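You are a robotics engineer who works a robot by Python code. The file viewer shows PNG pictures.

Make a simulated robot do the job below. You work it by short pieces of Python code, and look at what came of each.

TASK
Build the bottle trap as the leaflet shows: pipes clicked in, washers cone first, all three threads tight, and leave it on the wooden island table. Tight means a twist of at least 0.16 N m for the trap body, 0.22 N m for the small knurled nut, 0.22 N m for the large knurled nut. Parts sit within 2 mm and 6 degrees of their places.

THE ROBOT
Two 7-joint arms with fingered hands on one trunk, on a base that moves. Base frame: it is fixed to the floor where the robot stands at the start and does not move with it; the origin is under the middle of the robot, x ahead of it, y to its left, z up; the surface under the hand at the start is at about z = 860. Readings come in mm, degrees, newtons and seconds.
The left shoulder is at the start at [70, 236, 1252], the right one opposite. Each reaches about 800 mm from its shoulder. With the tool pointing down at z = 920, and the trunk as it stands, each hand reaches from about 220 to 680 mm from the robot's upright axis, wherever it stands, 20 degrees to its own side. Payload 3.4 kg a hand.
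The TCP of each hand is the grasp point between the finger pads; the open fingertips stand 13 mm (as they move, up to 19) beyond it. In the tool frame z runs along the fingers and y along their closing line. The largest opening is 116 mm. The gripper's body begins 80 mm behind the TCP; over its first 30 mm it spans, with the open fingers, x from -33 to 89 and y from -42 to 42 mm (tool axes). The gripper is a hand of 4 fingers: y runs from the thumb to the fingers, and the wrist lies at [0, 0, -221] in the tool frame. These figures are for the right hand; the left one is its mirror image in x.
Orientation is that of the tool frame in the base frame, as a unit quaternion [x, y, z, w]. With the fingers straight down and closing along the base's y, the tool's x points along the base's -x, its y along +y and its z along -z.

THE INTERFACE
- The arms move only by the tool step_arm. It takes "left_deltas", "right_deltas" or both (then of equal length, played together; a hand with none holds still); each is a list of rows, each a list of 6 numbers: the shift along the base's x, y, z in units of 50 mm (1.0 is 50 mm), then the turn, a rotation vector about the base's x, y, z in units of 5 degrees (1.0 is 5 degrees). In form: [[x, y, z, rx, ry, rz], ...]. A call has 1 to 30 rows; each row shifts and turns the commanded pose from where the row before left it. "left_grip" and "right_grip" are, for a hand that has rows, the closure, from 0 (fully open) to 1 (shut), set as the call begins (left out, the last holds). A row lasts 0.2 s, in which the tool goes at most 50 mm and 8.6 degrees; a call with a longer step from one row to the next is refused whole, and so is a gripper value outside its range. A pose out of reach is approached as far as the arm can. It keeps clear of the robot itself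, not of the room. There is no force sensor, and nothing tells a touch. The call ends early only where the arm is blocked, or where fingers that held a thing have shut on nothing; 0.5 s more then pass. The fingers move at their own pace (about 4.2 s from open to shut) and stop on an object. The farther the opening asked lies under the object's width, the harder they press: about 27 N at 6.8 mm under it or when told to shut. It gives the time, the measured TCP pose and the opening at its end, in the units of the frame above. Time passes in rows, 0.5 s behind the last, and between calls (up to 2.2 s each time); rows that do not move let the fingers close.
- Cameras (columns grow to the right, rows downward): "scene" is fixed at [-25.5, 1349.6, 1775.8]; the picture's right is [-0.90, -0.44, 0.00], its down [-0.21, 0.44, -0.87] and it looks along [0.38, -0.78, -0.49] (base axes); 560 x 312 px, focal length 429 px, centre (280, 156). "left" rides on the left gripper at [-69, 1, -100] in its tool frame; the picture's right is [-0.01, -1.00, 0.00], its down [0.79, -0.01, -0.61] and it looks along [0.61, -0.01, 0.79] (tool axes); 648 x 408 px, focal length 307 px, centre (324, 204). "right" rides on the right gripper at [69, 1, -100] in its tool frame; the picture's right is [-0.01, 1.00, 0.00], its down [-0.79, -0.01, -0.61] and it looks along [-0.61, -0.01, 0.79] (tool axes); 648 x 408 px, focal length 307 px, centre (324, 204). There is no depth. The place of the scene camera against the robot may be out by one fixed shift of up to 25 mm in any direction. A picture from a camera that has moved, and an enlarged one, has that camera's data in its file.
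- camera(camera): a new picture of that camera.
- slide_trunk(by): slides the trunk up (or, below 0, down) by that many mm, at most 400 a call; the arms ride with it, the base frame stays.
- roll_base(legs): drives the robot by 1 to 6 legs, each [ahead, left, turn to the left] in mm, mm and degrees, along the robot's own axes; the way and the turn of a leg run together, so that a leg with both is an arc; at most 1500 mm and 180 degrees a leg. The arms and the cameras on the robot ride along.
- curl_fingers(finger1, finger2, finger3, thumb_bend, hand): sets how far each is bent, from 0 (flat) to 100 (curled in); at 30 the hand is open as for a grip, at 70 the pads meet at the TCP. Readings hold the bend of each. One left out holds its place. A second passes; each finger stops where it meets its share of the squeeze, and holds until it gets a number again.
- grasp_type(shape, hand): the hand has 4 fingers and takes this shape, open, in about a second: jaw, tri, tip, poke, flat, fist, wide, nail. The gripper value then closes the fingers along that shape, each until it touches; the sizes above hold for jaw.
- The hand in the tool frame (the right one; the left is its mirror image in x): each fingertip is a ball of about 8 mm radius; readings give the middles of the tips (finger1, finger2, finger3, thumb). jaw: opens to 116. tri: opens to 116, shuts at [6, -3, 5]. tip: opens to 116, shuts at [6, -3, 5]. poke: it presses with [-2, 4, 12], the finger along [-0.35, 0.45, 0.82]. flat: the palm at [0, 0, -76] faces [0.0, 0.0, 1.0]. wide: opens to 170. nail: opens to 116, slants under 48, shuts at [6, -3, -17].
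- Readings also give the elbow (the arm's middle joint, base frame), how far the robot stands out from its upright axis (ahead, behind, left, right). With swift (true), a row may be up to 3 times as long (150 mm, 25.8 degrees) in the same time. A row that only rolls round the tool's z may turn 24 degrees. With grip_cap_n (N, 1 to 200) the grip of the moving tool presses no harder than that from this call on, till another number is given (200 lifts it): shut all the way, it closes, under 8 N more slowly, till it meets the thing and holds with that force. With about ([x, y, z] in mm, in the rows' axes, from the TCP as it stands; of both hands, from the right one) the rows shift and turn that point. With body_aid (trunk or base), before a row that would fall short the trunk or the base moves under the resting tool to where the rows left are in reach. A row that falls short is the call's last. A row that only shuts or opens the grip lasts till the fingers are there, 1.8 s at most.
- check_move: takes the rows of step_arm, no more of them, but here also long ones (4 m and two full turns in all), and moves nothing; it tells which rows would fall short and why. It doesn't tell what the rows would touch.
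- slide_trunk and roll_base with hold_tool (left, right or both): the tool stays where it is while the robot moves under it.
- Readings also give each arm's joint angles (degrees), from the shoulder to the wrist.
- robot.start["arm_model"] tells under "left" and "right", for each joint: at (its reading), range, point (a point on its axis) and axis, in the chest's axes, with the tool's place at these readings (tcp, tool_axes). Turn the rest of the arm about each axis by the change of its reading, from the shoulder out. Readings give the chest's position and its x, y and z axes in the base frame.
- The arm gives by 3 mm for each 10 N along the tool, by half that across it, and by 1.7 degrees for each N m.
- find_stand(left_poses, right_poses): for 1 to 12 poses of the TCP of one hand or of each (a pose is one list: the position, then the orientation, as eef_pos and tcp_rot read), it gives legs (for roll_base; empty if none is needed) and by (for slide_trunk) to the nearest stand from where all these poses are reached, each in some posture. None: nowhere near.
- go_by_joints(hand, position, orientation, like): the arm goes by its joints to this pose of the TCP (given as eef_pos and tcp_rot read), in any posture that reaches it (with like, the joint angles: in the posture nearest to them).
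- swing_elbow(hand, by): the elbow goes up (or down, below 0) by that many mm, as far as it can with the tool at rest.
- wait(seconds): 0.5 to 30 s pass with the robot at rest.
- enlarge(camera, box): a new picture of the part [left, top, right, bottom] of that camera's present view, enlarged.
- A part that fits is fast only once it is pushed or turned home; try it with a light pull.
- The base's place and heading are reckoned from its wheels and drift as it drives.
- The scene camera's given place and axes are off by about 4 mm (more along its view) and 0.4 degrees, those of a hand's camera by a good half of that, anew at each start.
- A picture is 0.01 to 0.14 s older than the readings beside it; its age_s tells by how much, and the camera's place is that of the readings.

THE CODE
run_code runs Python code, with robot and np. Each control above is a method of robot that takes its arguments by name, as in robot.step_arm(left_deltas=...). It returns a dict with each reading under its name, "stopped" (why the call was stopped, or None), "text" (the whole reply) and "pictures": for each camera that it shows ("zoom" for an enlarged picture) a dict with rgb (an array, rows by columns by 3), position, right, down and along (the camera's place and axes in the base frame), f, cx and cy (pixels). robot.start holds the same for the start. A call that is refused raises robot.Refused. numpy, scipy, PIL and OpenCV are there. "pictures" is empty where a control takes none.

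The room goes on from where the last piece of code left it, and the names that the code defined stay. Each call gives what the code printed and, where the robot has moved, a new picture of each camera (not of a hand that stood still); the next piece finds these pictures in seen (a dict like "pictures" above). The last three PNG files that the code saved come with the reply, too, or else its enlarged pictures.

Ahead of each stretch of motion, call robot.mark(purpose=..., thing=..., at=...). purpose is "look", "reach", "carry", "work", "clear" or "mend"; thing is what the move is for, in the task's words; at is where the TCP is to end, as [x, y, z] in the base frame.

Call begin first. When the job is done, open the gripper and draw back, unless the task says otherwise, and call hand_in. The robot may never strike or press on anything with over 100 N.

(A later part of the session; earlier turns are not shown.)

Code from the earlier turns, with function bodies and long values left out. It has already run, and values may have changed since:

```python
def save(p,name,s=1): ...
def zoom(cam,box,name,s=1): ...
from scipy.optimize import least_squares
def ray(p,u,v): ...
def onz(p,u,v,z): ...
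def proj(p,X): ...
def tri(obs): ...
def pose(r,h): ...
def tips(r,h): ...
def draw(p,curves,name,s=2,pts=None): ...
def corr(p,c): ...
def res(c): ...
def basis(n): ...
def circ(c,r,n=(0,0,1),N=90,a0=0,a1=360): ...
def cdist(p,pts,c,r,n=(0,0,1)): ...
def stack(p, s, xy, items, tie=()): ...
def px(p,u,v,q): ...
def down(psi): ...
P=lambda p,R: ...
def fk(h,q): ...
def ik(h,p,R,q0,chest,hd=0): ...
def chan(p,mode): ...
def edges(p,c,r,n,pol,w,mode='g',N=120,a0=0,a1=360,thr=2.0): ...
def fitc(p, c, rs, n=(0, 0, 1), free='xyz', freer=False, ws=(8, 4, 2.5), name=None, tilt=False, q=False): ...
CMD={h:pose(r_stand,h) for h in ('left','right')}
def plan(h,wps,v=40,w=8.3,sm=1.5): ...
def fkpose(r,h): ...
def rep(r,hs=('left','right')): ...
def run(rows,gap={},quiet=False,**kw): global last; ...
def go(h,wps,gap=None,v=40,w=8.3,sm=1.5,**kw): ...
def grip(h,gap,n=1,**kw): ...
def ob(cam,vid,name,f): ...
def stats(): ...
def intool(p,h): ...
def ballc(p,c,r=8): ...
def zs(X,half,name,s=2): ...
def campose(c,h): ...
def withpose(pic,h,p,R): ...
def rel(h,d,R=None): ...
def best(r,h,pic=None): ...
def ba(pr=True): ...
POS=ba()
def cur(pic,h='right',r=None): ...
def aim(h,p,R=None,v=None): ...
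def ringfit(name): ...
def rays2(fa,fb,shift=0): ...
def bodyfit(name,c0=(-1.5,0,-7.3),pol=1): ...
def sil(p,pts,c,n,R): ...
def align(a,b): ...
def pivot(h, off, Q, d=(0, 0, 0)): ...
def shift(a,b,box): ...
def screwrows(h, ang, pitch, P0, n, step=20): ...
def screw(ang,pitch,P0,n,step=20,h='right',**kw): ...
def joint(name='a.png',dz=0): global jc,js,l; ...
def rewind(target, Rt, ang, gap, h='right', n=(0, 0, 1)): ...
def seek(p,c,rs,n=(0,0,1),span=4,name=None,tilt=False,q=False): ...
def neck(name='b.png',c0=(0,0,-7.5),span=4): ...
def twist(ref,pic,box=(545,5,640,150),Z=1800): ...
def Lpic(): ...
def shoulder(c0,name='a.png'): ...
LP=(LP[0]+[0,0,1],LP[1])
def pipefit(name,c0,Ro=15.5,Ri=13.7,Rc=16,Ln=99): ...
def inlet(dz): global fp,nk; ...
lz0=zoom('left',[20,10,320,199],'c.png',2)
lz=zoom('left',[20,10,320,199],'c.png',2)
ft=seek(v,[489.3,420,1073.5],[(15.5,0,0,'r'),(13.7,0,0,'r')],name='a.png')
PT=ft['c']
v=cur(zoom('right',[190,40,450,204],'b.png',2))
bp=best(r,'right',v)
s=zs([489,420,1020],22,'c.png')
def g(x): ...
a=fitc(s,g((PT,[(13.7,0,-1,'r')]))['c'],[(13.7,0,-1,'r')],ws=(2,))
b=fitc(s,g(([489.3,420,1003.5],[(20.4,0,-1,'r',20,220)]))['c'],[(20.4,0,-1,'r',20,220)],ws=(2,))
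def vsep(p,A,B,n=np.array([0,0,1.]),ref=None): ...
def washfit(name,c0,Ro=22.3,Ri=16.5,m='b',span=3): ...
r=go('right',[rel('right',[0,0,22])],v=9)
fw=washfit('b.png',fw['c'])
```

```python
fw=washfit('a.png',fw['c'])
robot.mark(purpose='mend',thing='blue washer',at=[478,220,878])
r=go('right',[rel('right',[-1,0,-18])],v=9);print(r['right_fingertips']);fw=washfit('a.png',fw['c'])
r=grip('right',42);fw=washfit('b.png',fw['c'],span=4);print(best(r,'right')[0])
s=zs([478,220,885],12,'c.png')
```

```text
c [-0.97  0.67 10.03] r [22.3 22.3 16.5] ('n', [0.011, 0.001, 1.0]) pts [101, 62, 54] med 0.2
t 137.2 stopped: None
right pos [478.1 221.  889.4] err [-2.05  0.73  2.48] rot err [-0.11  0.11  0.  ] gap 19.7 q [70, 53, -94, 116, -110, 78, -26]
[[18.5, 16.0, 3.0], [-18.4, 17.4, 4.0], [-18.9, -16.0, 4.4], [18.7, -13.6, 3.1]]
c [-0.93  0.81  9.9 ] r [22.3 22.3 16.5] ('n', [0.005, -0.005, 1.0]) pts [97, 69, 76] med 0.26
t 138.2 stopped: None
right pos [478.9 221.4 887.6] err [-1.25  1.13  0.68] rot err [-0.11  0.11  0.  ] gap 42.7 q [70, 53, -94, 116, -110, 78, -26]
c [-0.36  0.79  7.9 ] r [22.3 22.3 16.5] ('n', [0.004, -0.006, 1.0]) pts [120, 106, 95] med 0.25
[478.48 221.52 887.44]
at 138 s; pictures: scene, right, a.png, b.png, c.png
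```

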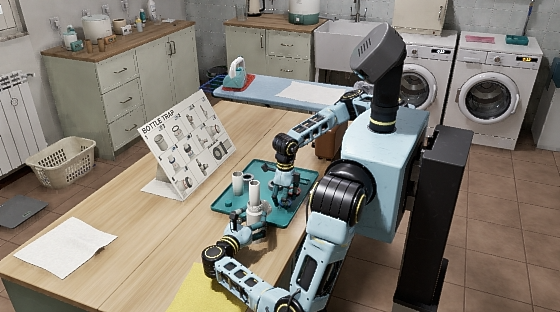

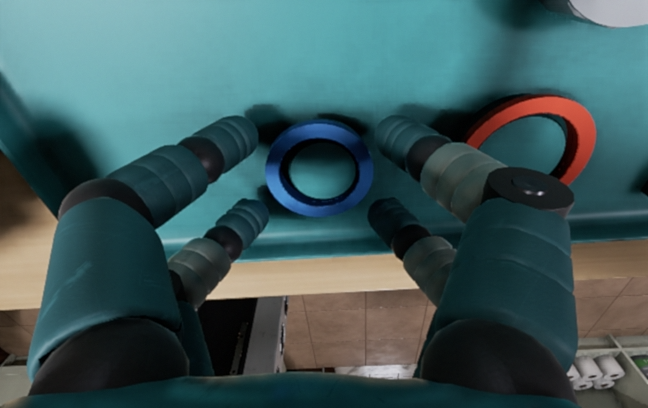

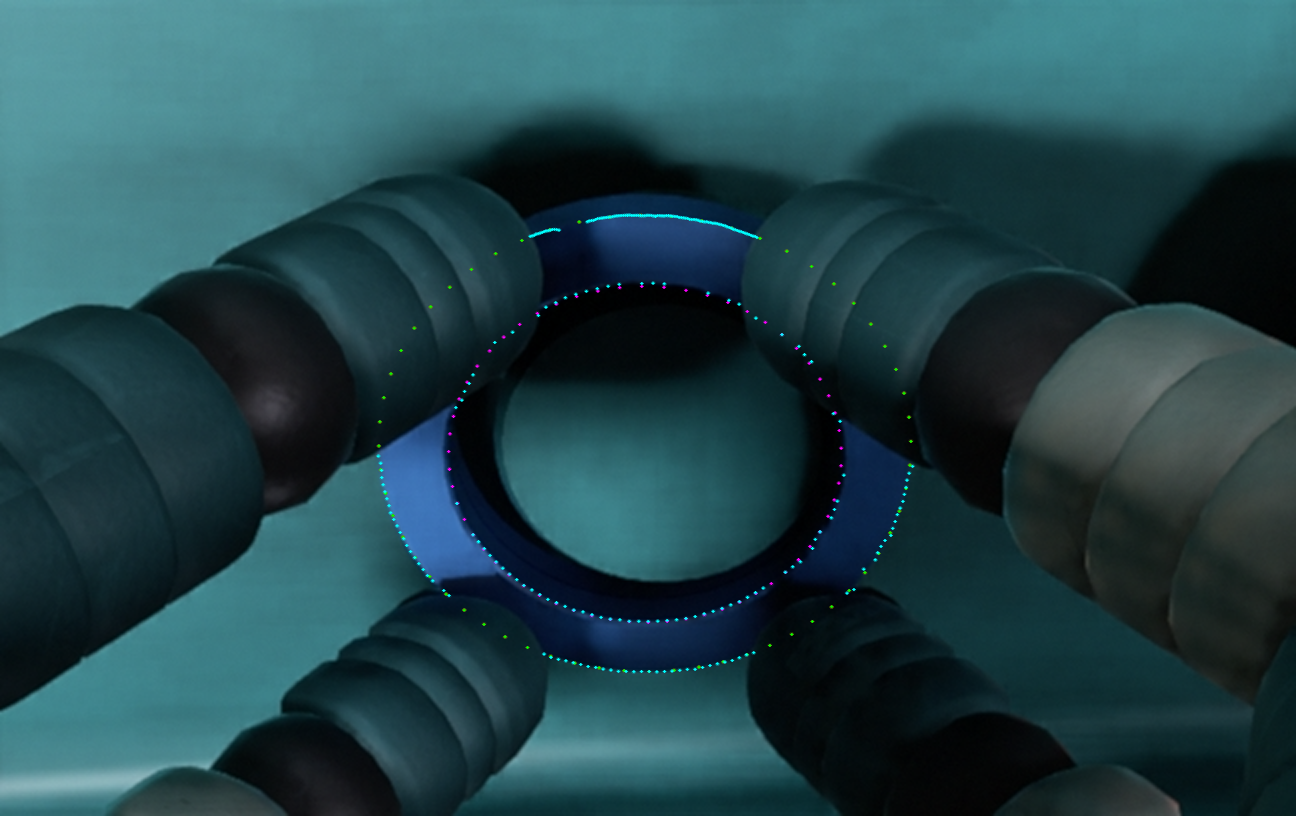

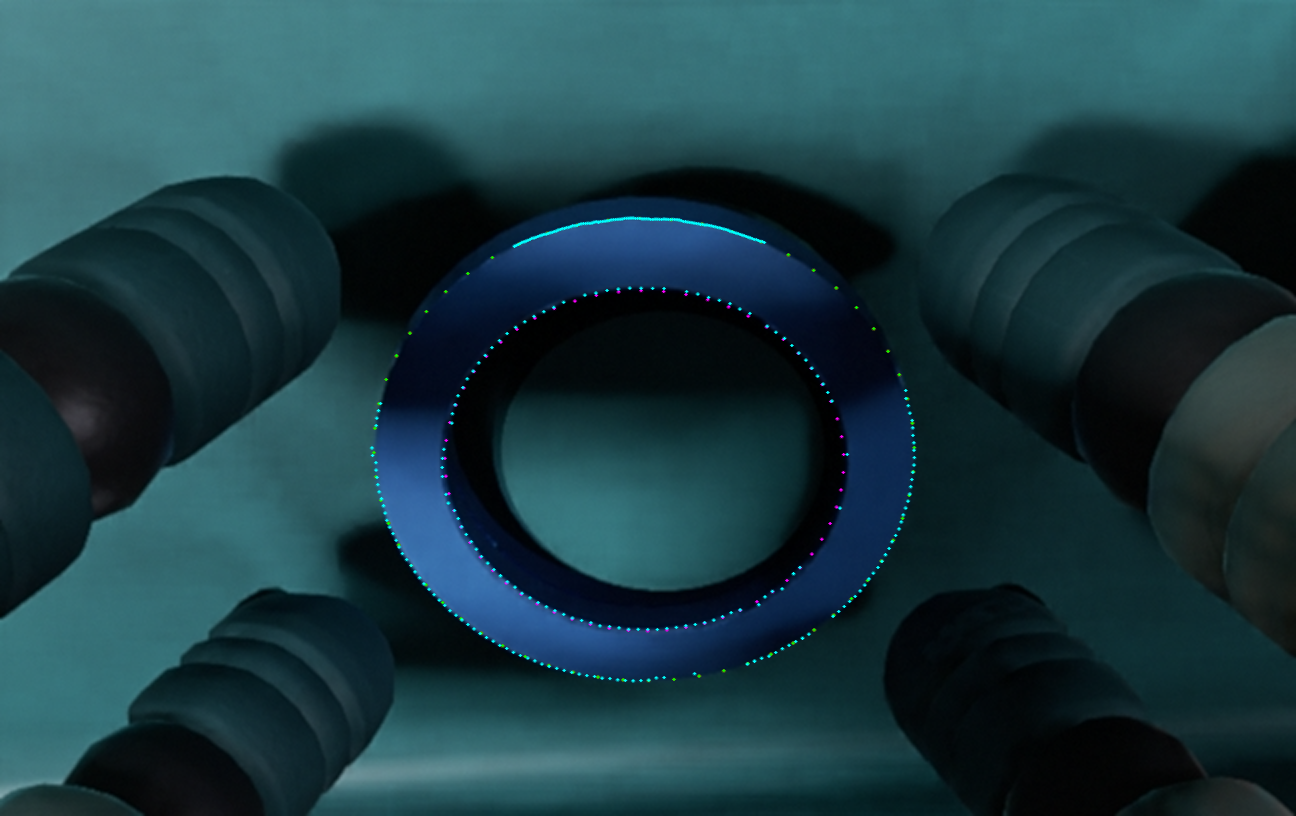

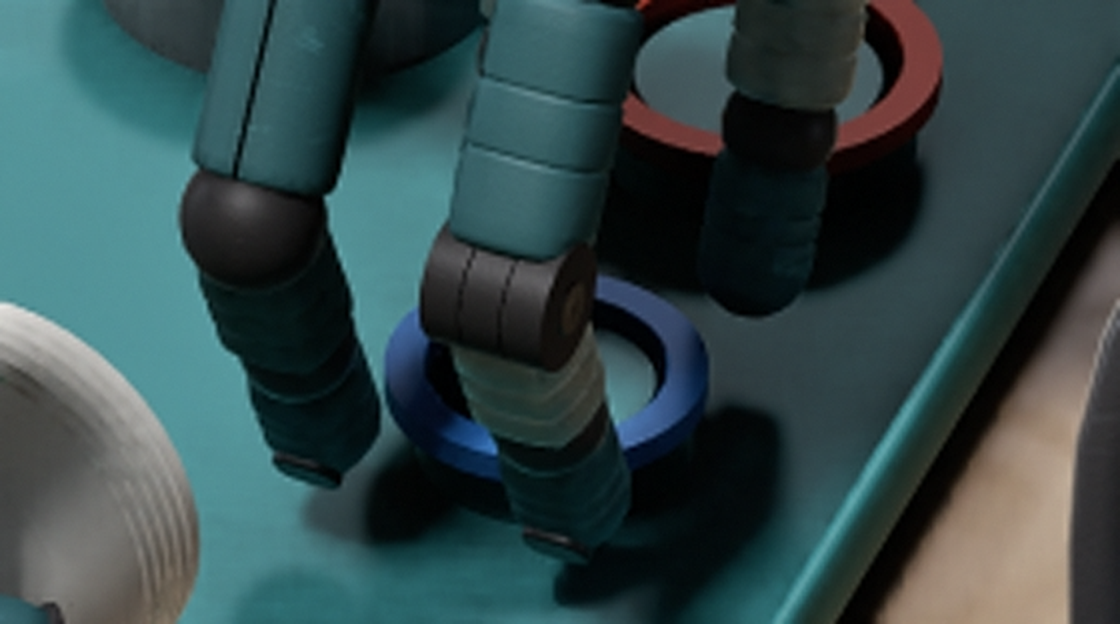

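```python
r=go('right',[rel('right',[0,-.3,-7.5])],v=4);fw=washfit('a.png',[0,.5,1],span=4)
assert -1<fw['c'][2]<2.2
r=grip('right',0,grip_cap_n=5);print(r['right_fingertips']);fw=washfit('a.png',fw['c'])
robot.mark(purpose='carry',thing='blue washer',at=[489,420,1010])
r=go('right',[rel('right',[0,0,22])],v=9);print(r['right_fingertips'])
fw=washfit('b.png',fw['c'])
```

```text
t 139.5 stopped: None
right pos [478.9 219.5 878.9] err [-1.25 -0.47 -0.52] rot err [-0.11  0.11  0.  ] gap 42.7 q [69, 52, -94, 115, -111, 77, -26]
c [ 0.29  0.83 -0.46] r [22.3 22.3 16.5] ('n', [0.004, -0.004, 1.0]) pts [120, 107, 91] med 0.26
t 140.7 stopped: None
right pos [478.8 219.4 878.7] err [-1.35 -0.57 -0.72] rot err [-0.11  0.11  0.  ] gap 29.0 q [69, 52, -94, 115, -111, 77, -26]
[[18.9, 20.8, 3.7], [-19.2, 20.7, 4.0], [-18.8, -19.5, 3.9], [19.3, -21.4, 3.7]]
c [ 0.2   0.13 -1.18] r [22.3 22.3 16.5] ('n', [0.008, -0.005, 1.0]) pts [120, 104, 86] med 0.24
t 141.9 stopped: None
right pos [478.7 221.6 900.8] err [-1.45  1.63 -0.62] rot err [-0.11  0.11  0.  ] gap 28.9 q [71, 53, -92, 117, -109, 80, -25]
[[18.9, 20.8, 3.7], [-19.2, 20.7, 4.0], [-18.8, -19.5, 3.9], [19.3, -21.4, 3.7]]
c [ 0.22  0.2  -1.13] r [22.3 22.3 16.5] ('n', [0.007, -0.013, 1.0]) pts [120, 100, 71] med 0.25
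at 142 s; pictures: scene, right, a.png, b.png
```

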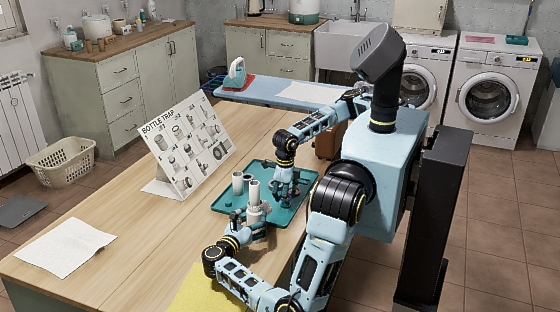

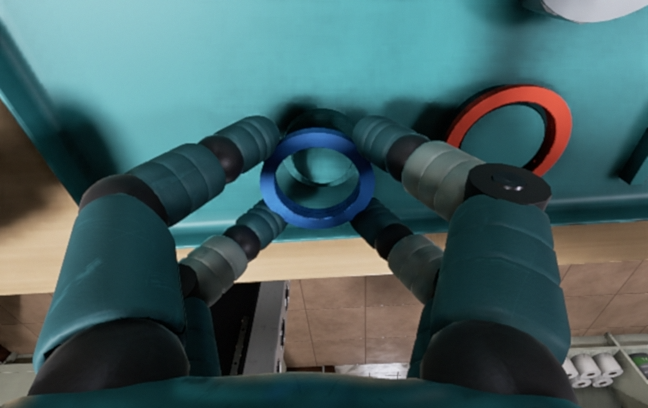

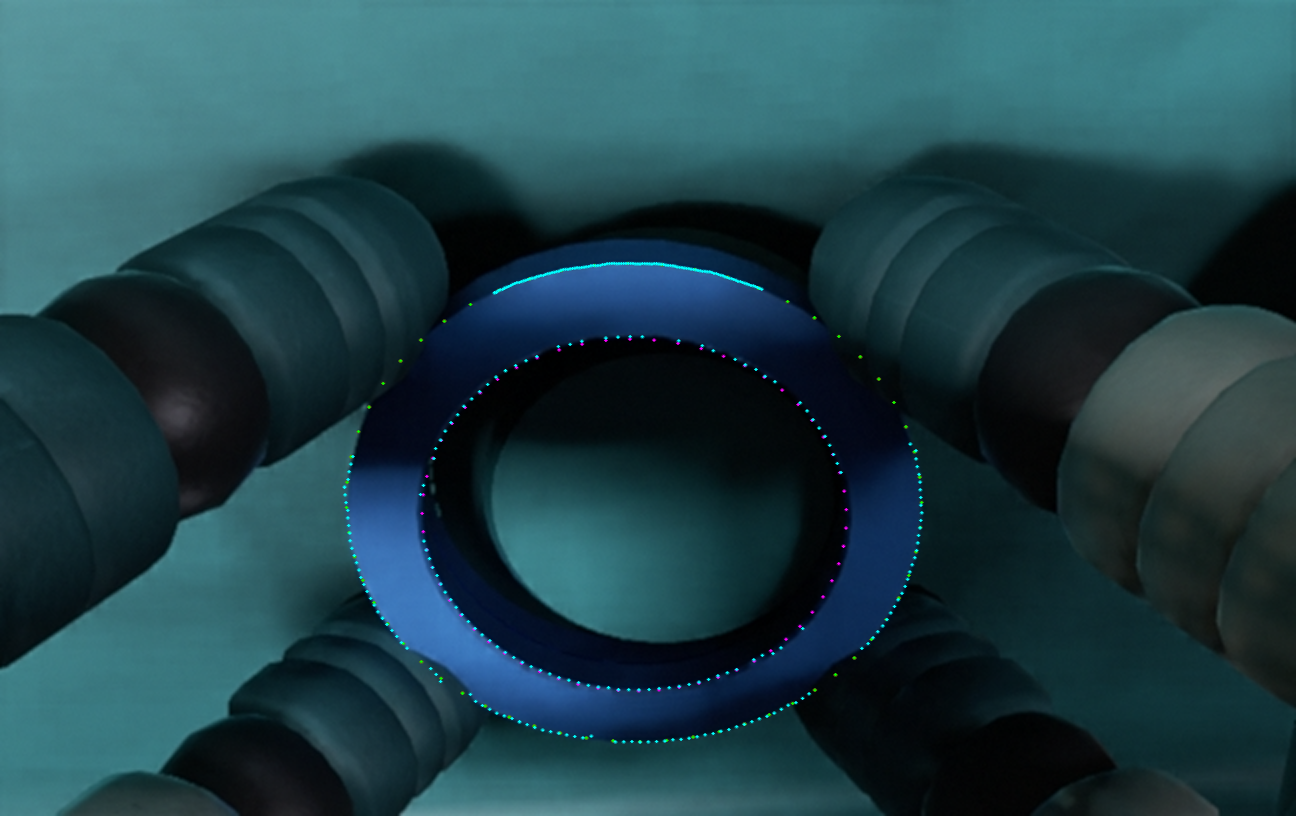

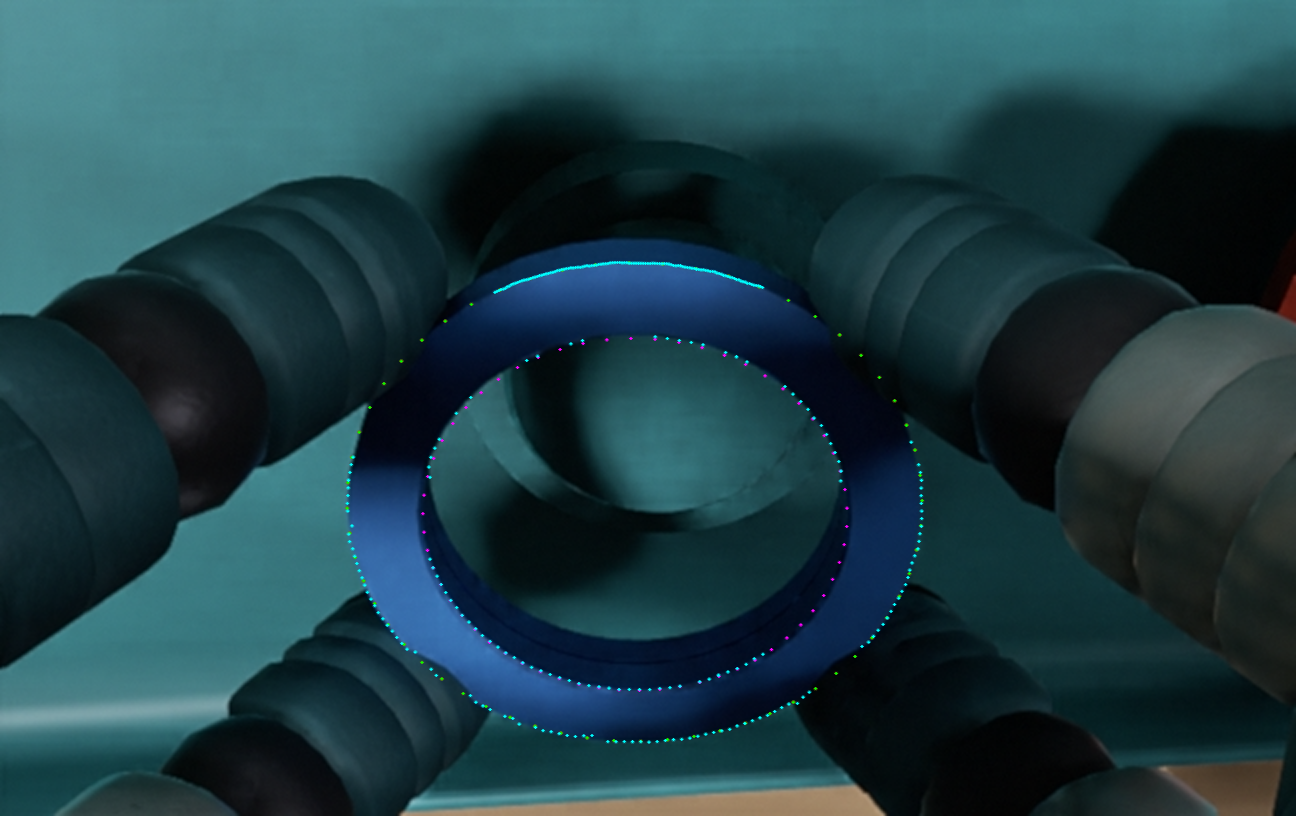

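```python
r=go('right',[([482,245,1050],None),([488,350,1112],None),([491.5,420.2,1112],None),([491.5,420.2,1088],None,12)],v=42)
fw=washfit('a.png',fw['c']);v=fw['p'];bp=best(r,'right');c0=bp[1].inv().apply(PT-bp[0]);print(c0)
ft=seek(v,c0,[(15.5,0,0,'r',100,260),(13.7,0,0,'r',60,300)],name='b.png',span=3);print(ft['c']-fw['c'])
```

```text
t 145.5 stopped: None
right pos [ 489.8  420.1 1089. ] err [-1.7 -0.1  1. ] rot err [-0.11  0.11  0.  ] gap 28.9 q [92, 14, -81, 98, -87, 99, -7]
c [ 0.23  0.17 -1.21] r [22.3 22.3 16.5] ('n', [0.005, -0.013, 1.0]) pts [120, 104, 66] med 0.26
[-1.39 -0.28 13.92]
c [-1.57  1.02 14.09] r [15.5 13.7]  pts [90, 108] med 0.4
[-1.8   0.85 15.3 ]
at 145 s; pictures: scene, right, left, a.png, b.png
```

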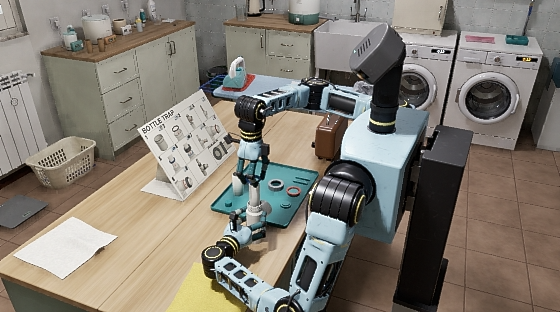

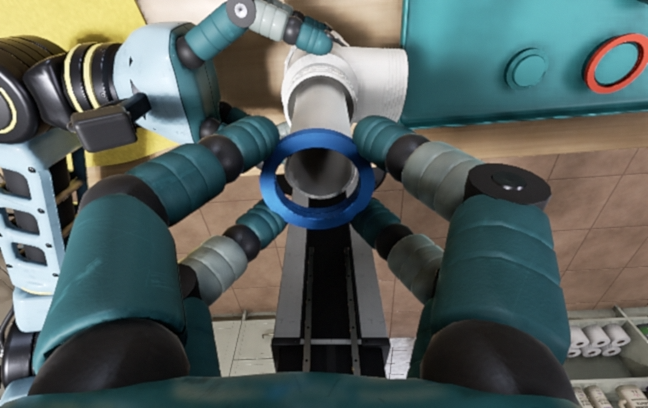

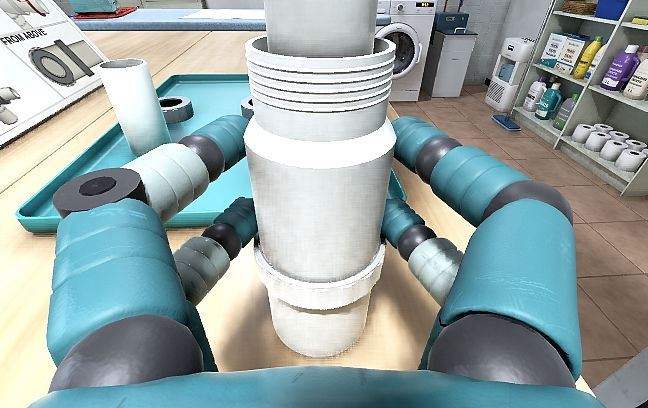

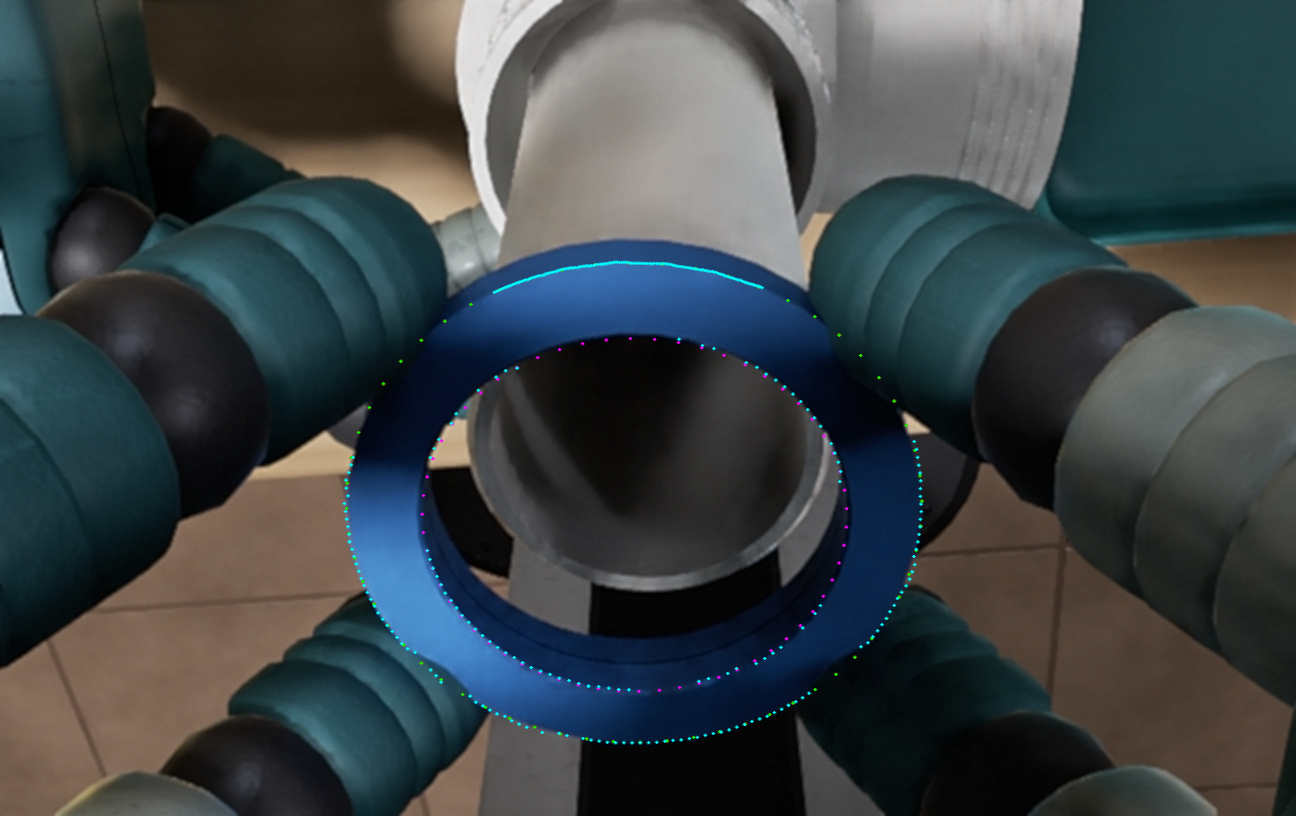

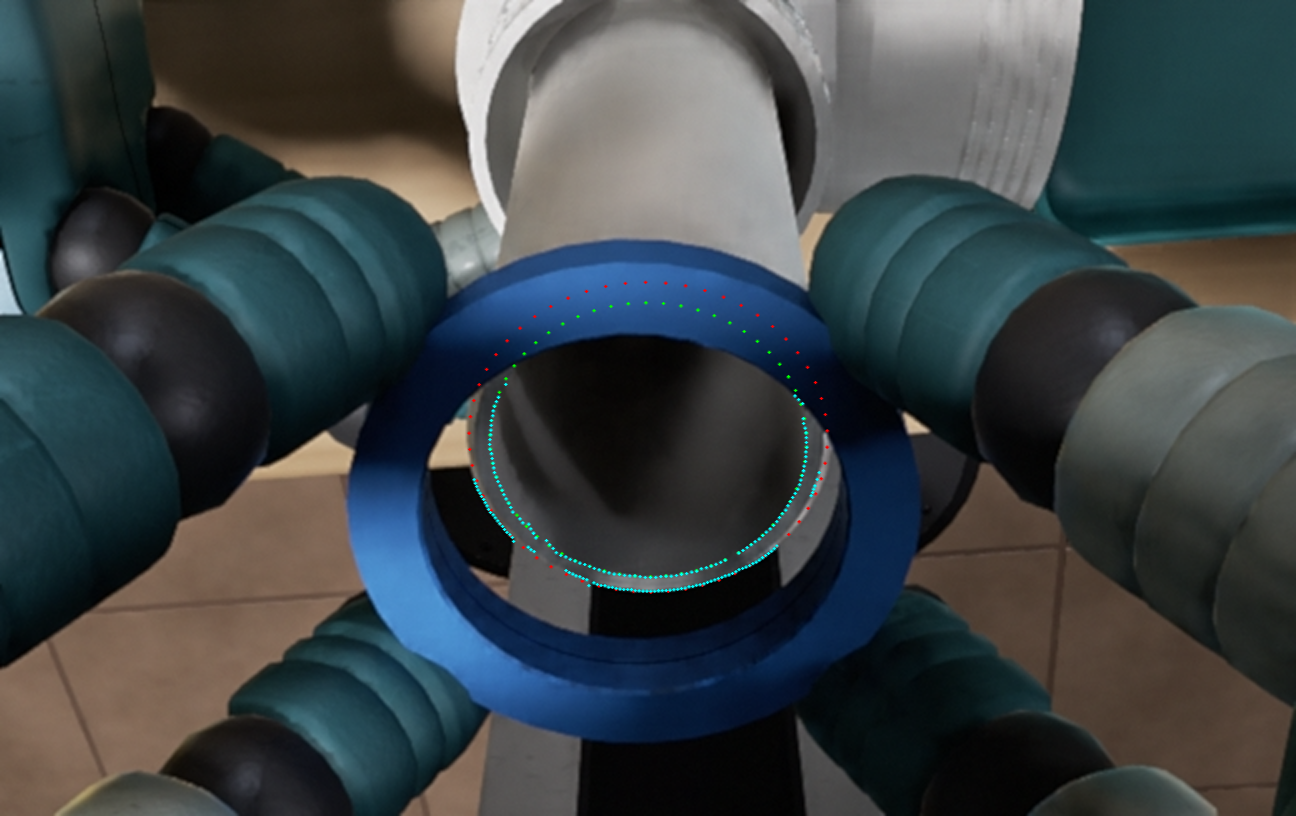

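```python
r=go('right',[rel('right',[-1.6,-.85,-7])],v=4)
fw=washfit('a.png',fw['c']);v=fw['p']
ft=seek(v,[0,.2,7.3],[(15.5,0,0,'r',100,260),(13.7,0,0,'r',60,300)],name='a.png',span=2);print(ft['c']-fw['c'])
s=zs([489,420,1075],12,'c.png')
```

```text
t 146.4 stopped: None
right pos [ 488.   420.1 1081.5] err [-1.9   0.75  0.5 ] rot err [-0.11  0.11  0.  ] gap 28.9 q [91, 15, -82, 99, -88, 98, -6]
c [ 0.49  0.09 -1.2 ] r [22.3 22.3 16.5] ('n', [-0.009, -0.005, 1.0]) pts [2, 104, 88] med 0.27
c [1.17 0.25 6.4 ] r [15.5 13.7]  pts [94, 116] med 0.46
[0.68 0.16 7.6 ]
at 146 s; pictures: scene, right, a.png, c.png
```

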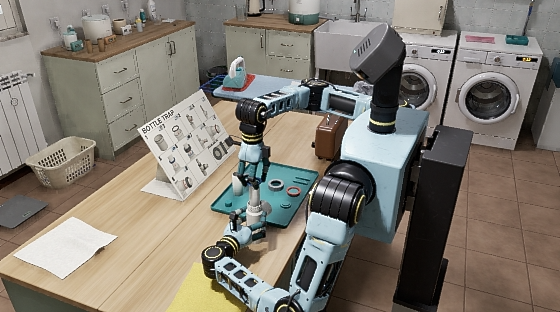

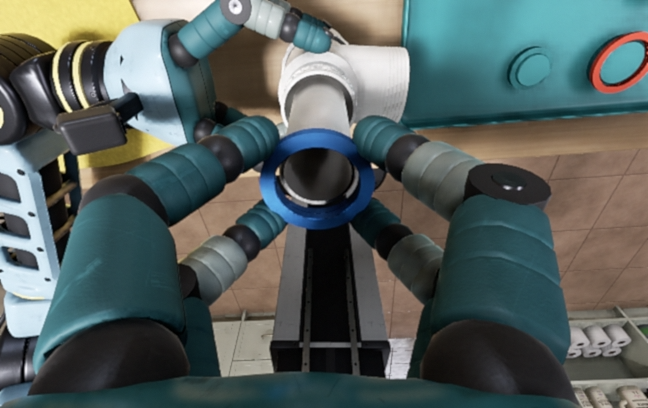

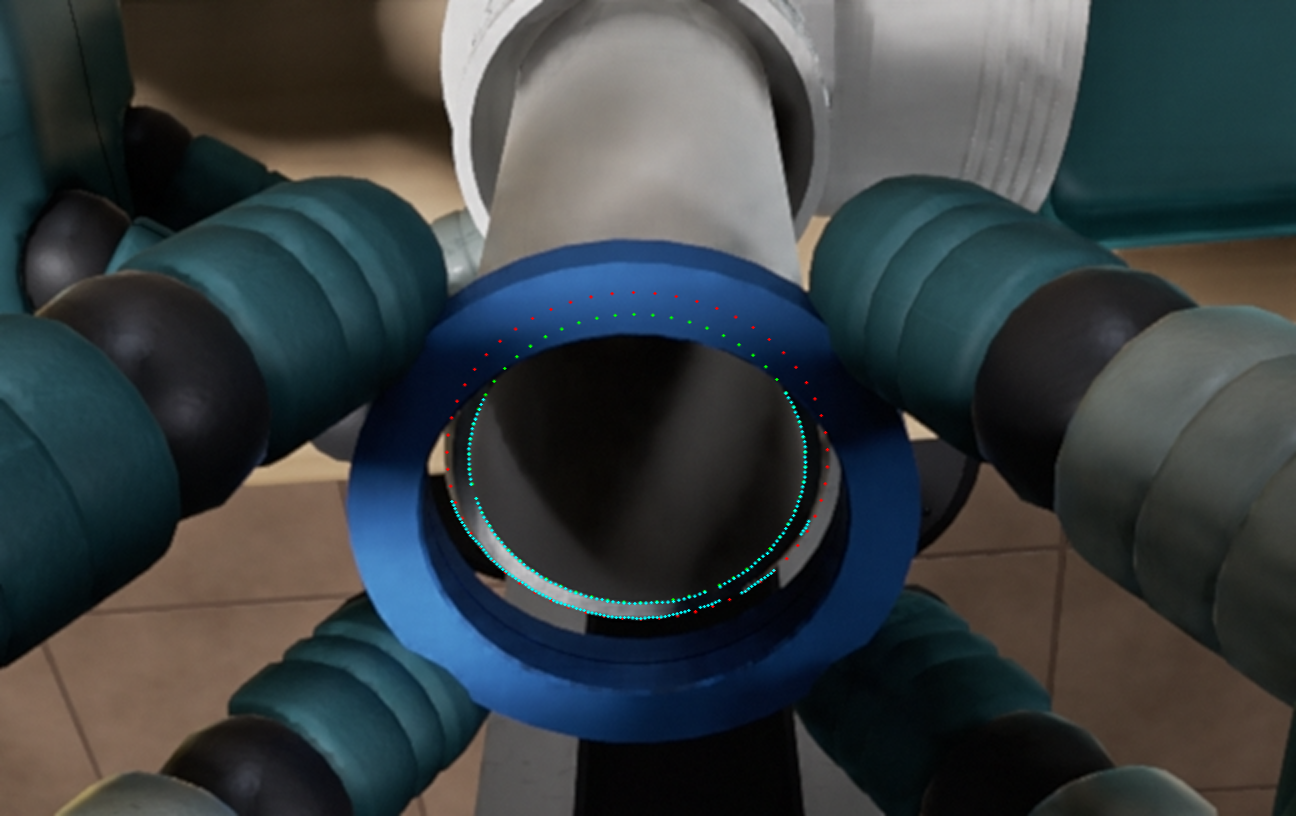

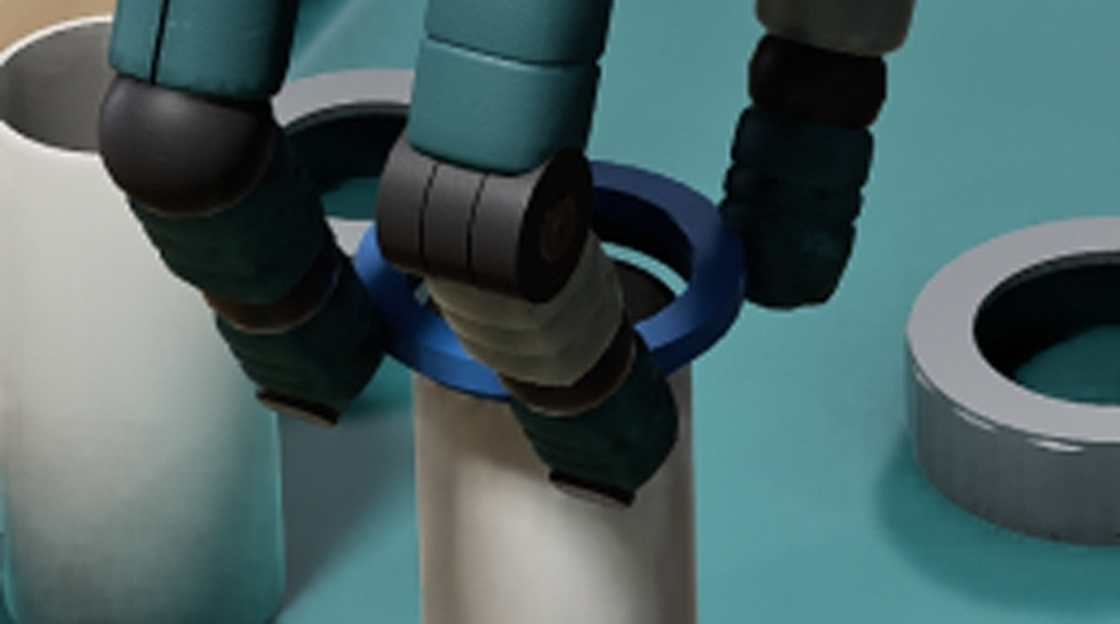

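```python
r=go('right',[rel('right',[0.1,-.1,-14])],v=3.5)
fw=washfit('a.png',fw['c']);v=fw['p']
ft=seek(v,[0.5,.2,-7.3],[(15.5,0,0,'r'),(13.7,0,0,'r')],span=2);print(ft['c']-fw['c'])
```

```text
t 147.8 stopped: None
right pos [ 487.8  419.8 1069. ] err [-2.2   0.55  2.  ] rot err [-0.11  0.11  0.  ] gap 28.9 q [90, 15, -83, 99, -89, 97, -6]
c [ 0.19  0.13 -1.14] r [22.3 22.3 16.5] ('n', [0.003, -0.011, 1.0]) pts [120, 104, 58] med 0.25
c [ 0.6   0.04 -7.02] r [15.5 13.7]  pts [59, 120] med 0.28
[ 0.41 -0.09 -5.88]
at 148 s; pictures: scene, right, a.png
```

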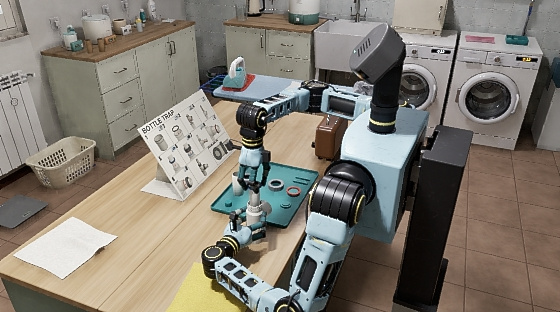

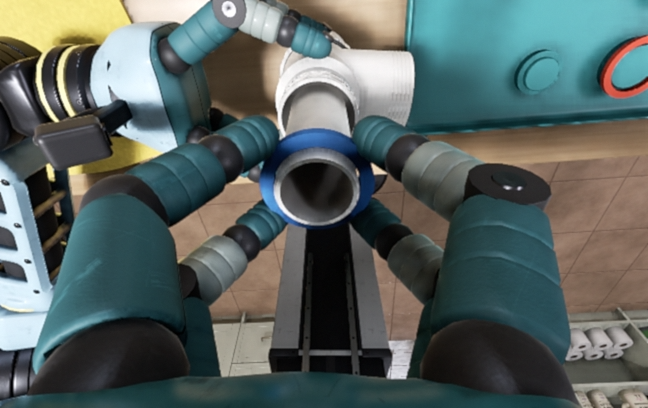

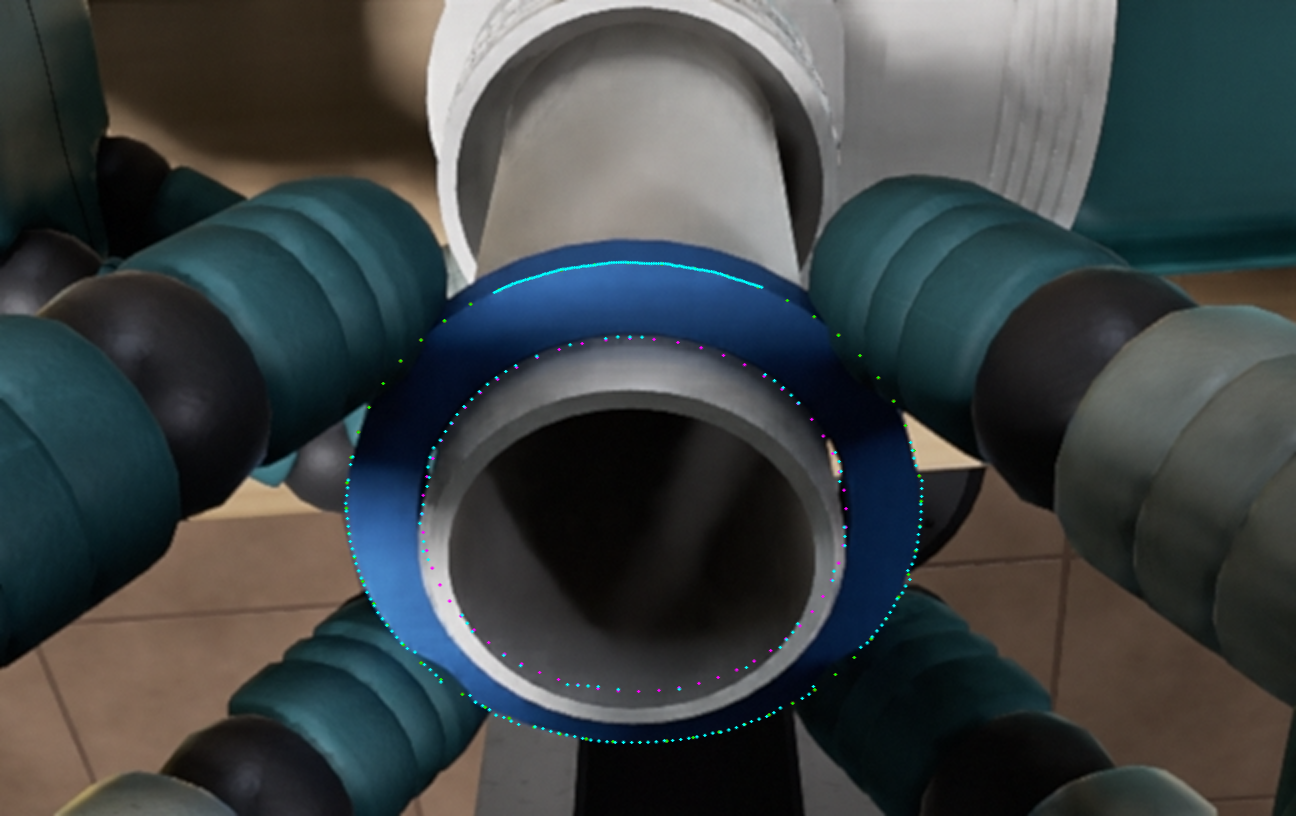

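```python
r=go('right',[rel('right',[0.6,0,-52]),rel('right',[0.7,0,-63.5])+(4,)],v=11)
l=withpose(zoom('left',[200,0,440,151],'c.png',2),'left',*LP)
v=intool(zoom('right',[190,80,450,244],'a.png',2),'right');print(r['right_fingertips'])
```

```text
t 150.4 stopped: None
right pos [ 488.8  418.8 1007.5] err [-1.9  -0.45  4.  ] rot err [-0.    0.11 -0.11] gap 29.0 q [85, 16, -88, 100, -95, 91, -7]
[[18.9, 20.8, 3.7], [-19.2, 20.7, 4.0], [-18.8, -19.5, 3.9], [19.3, -21.4, 3.7]]
at 150 s; pictures: scene, right, c.png, a.png
```

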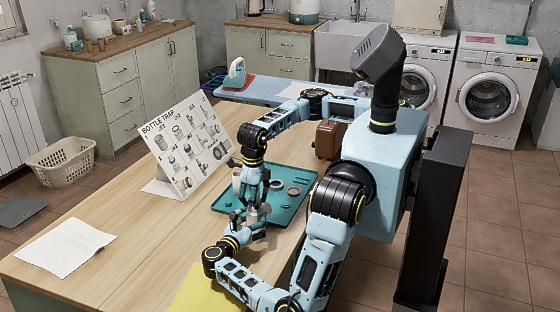

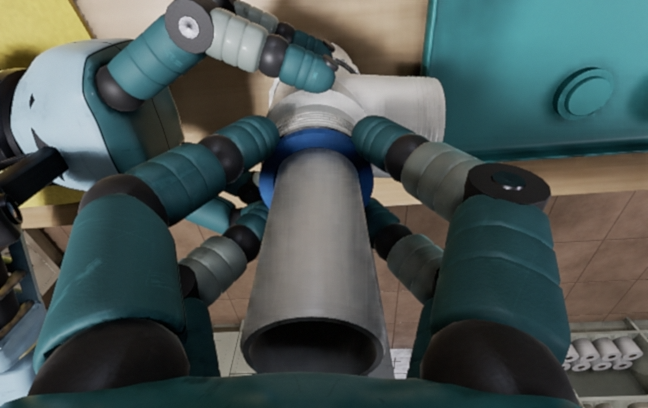

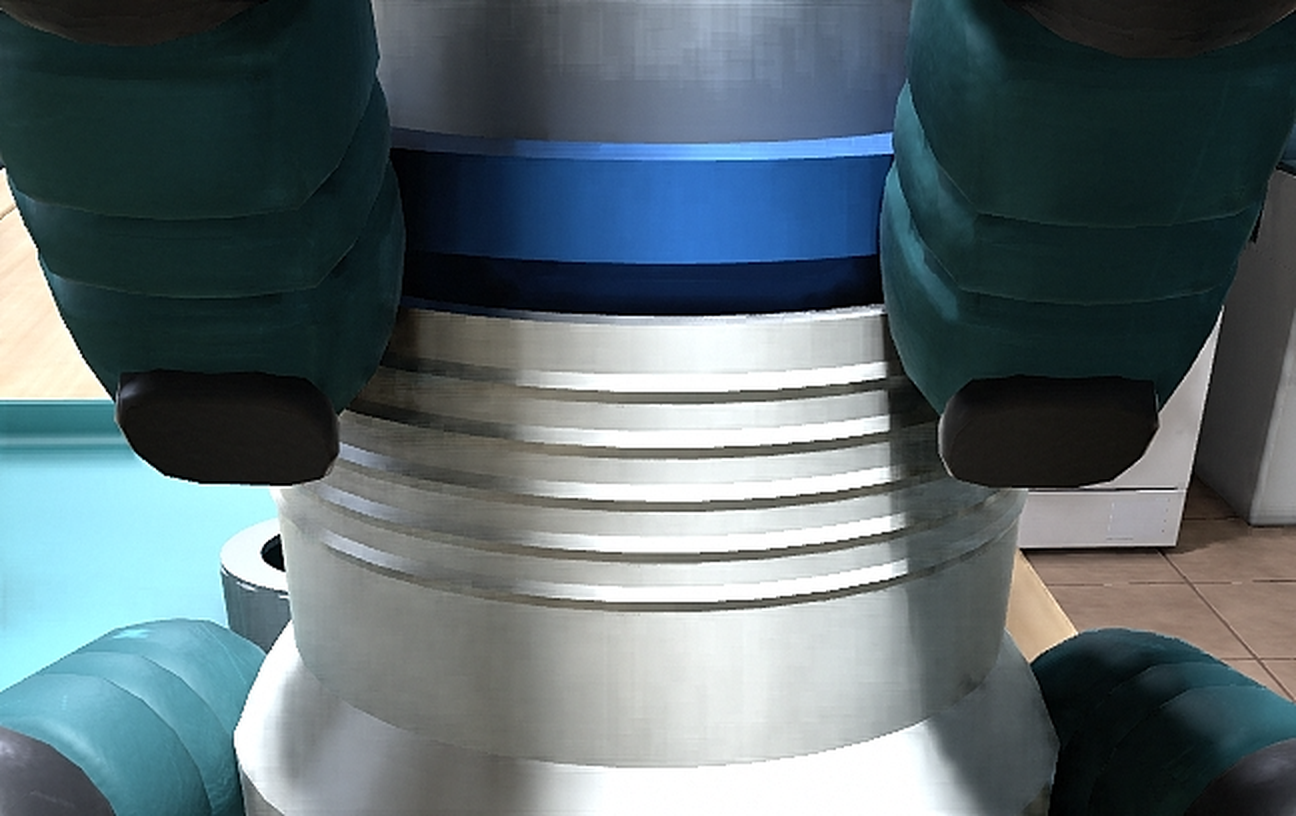

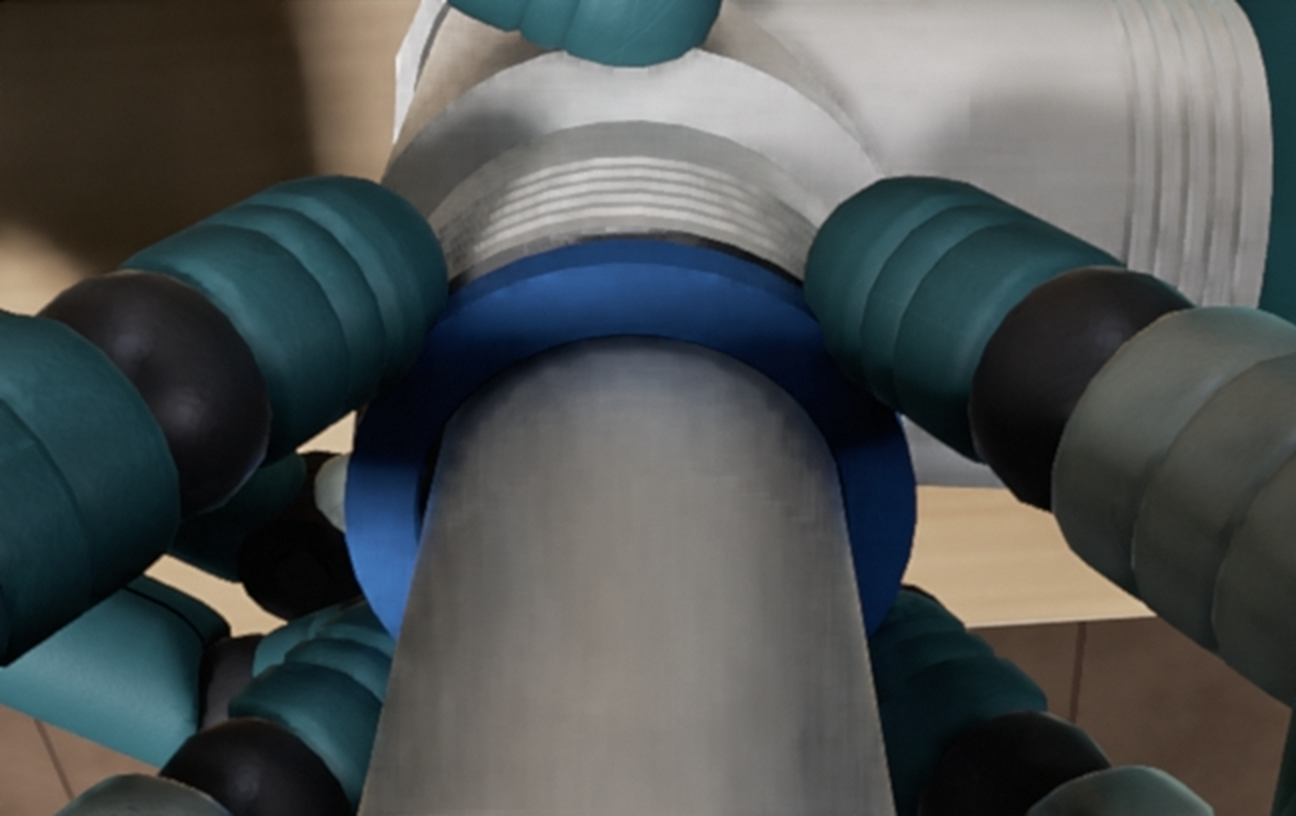

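```python
r=go('right',[rel('right',[0,0,-2.7])],v=3)
l=withpose(zoom('left',[200,0,440,151],'a.png',2),'left',*LP)
robot.mark(purpose='clear',thing='blue washer',at=[489,420,1100])
r=grip('right',50)
l=withpose(zoom('left',[200,0,440,151],'b.png',2),'left',*LP)
```

```text
t 151.1 stopped: None
right pos [ 487.2  419.5 1006.3] err [-3.5   0.25  5.5 ] rot err [ 0.11 -0.   -0.11] gap 27.3 q [85, 15, -88, 99, -95, 91, -7]
t 152.2 stopped: None
right pos [ 488.6  419.8 1000.9] err [-2.1   0.55  0.1 ] rot err [-0.23  0.11 -0.11] gap 50.1 q [84, 15, -89, 99, -96, 91, -7]
at 152 s; pictures: scene, right, a.png, b.png
```

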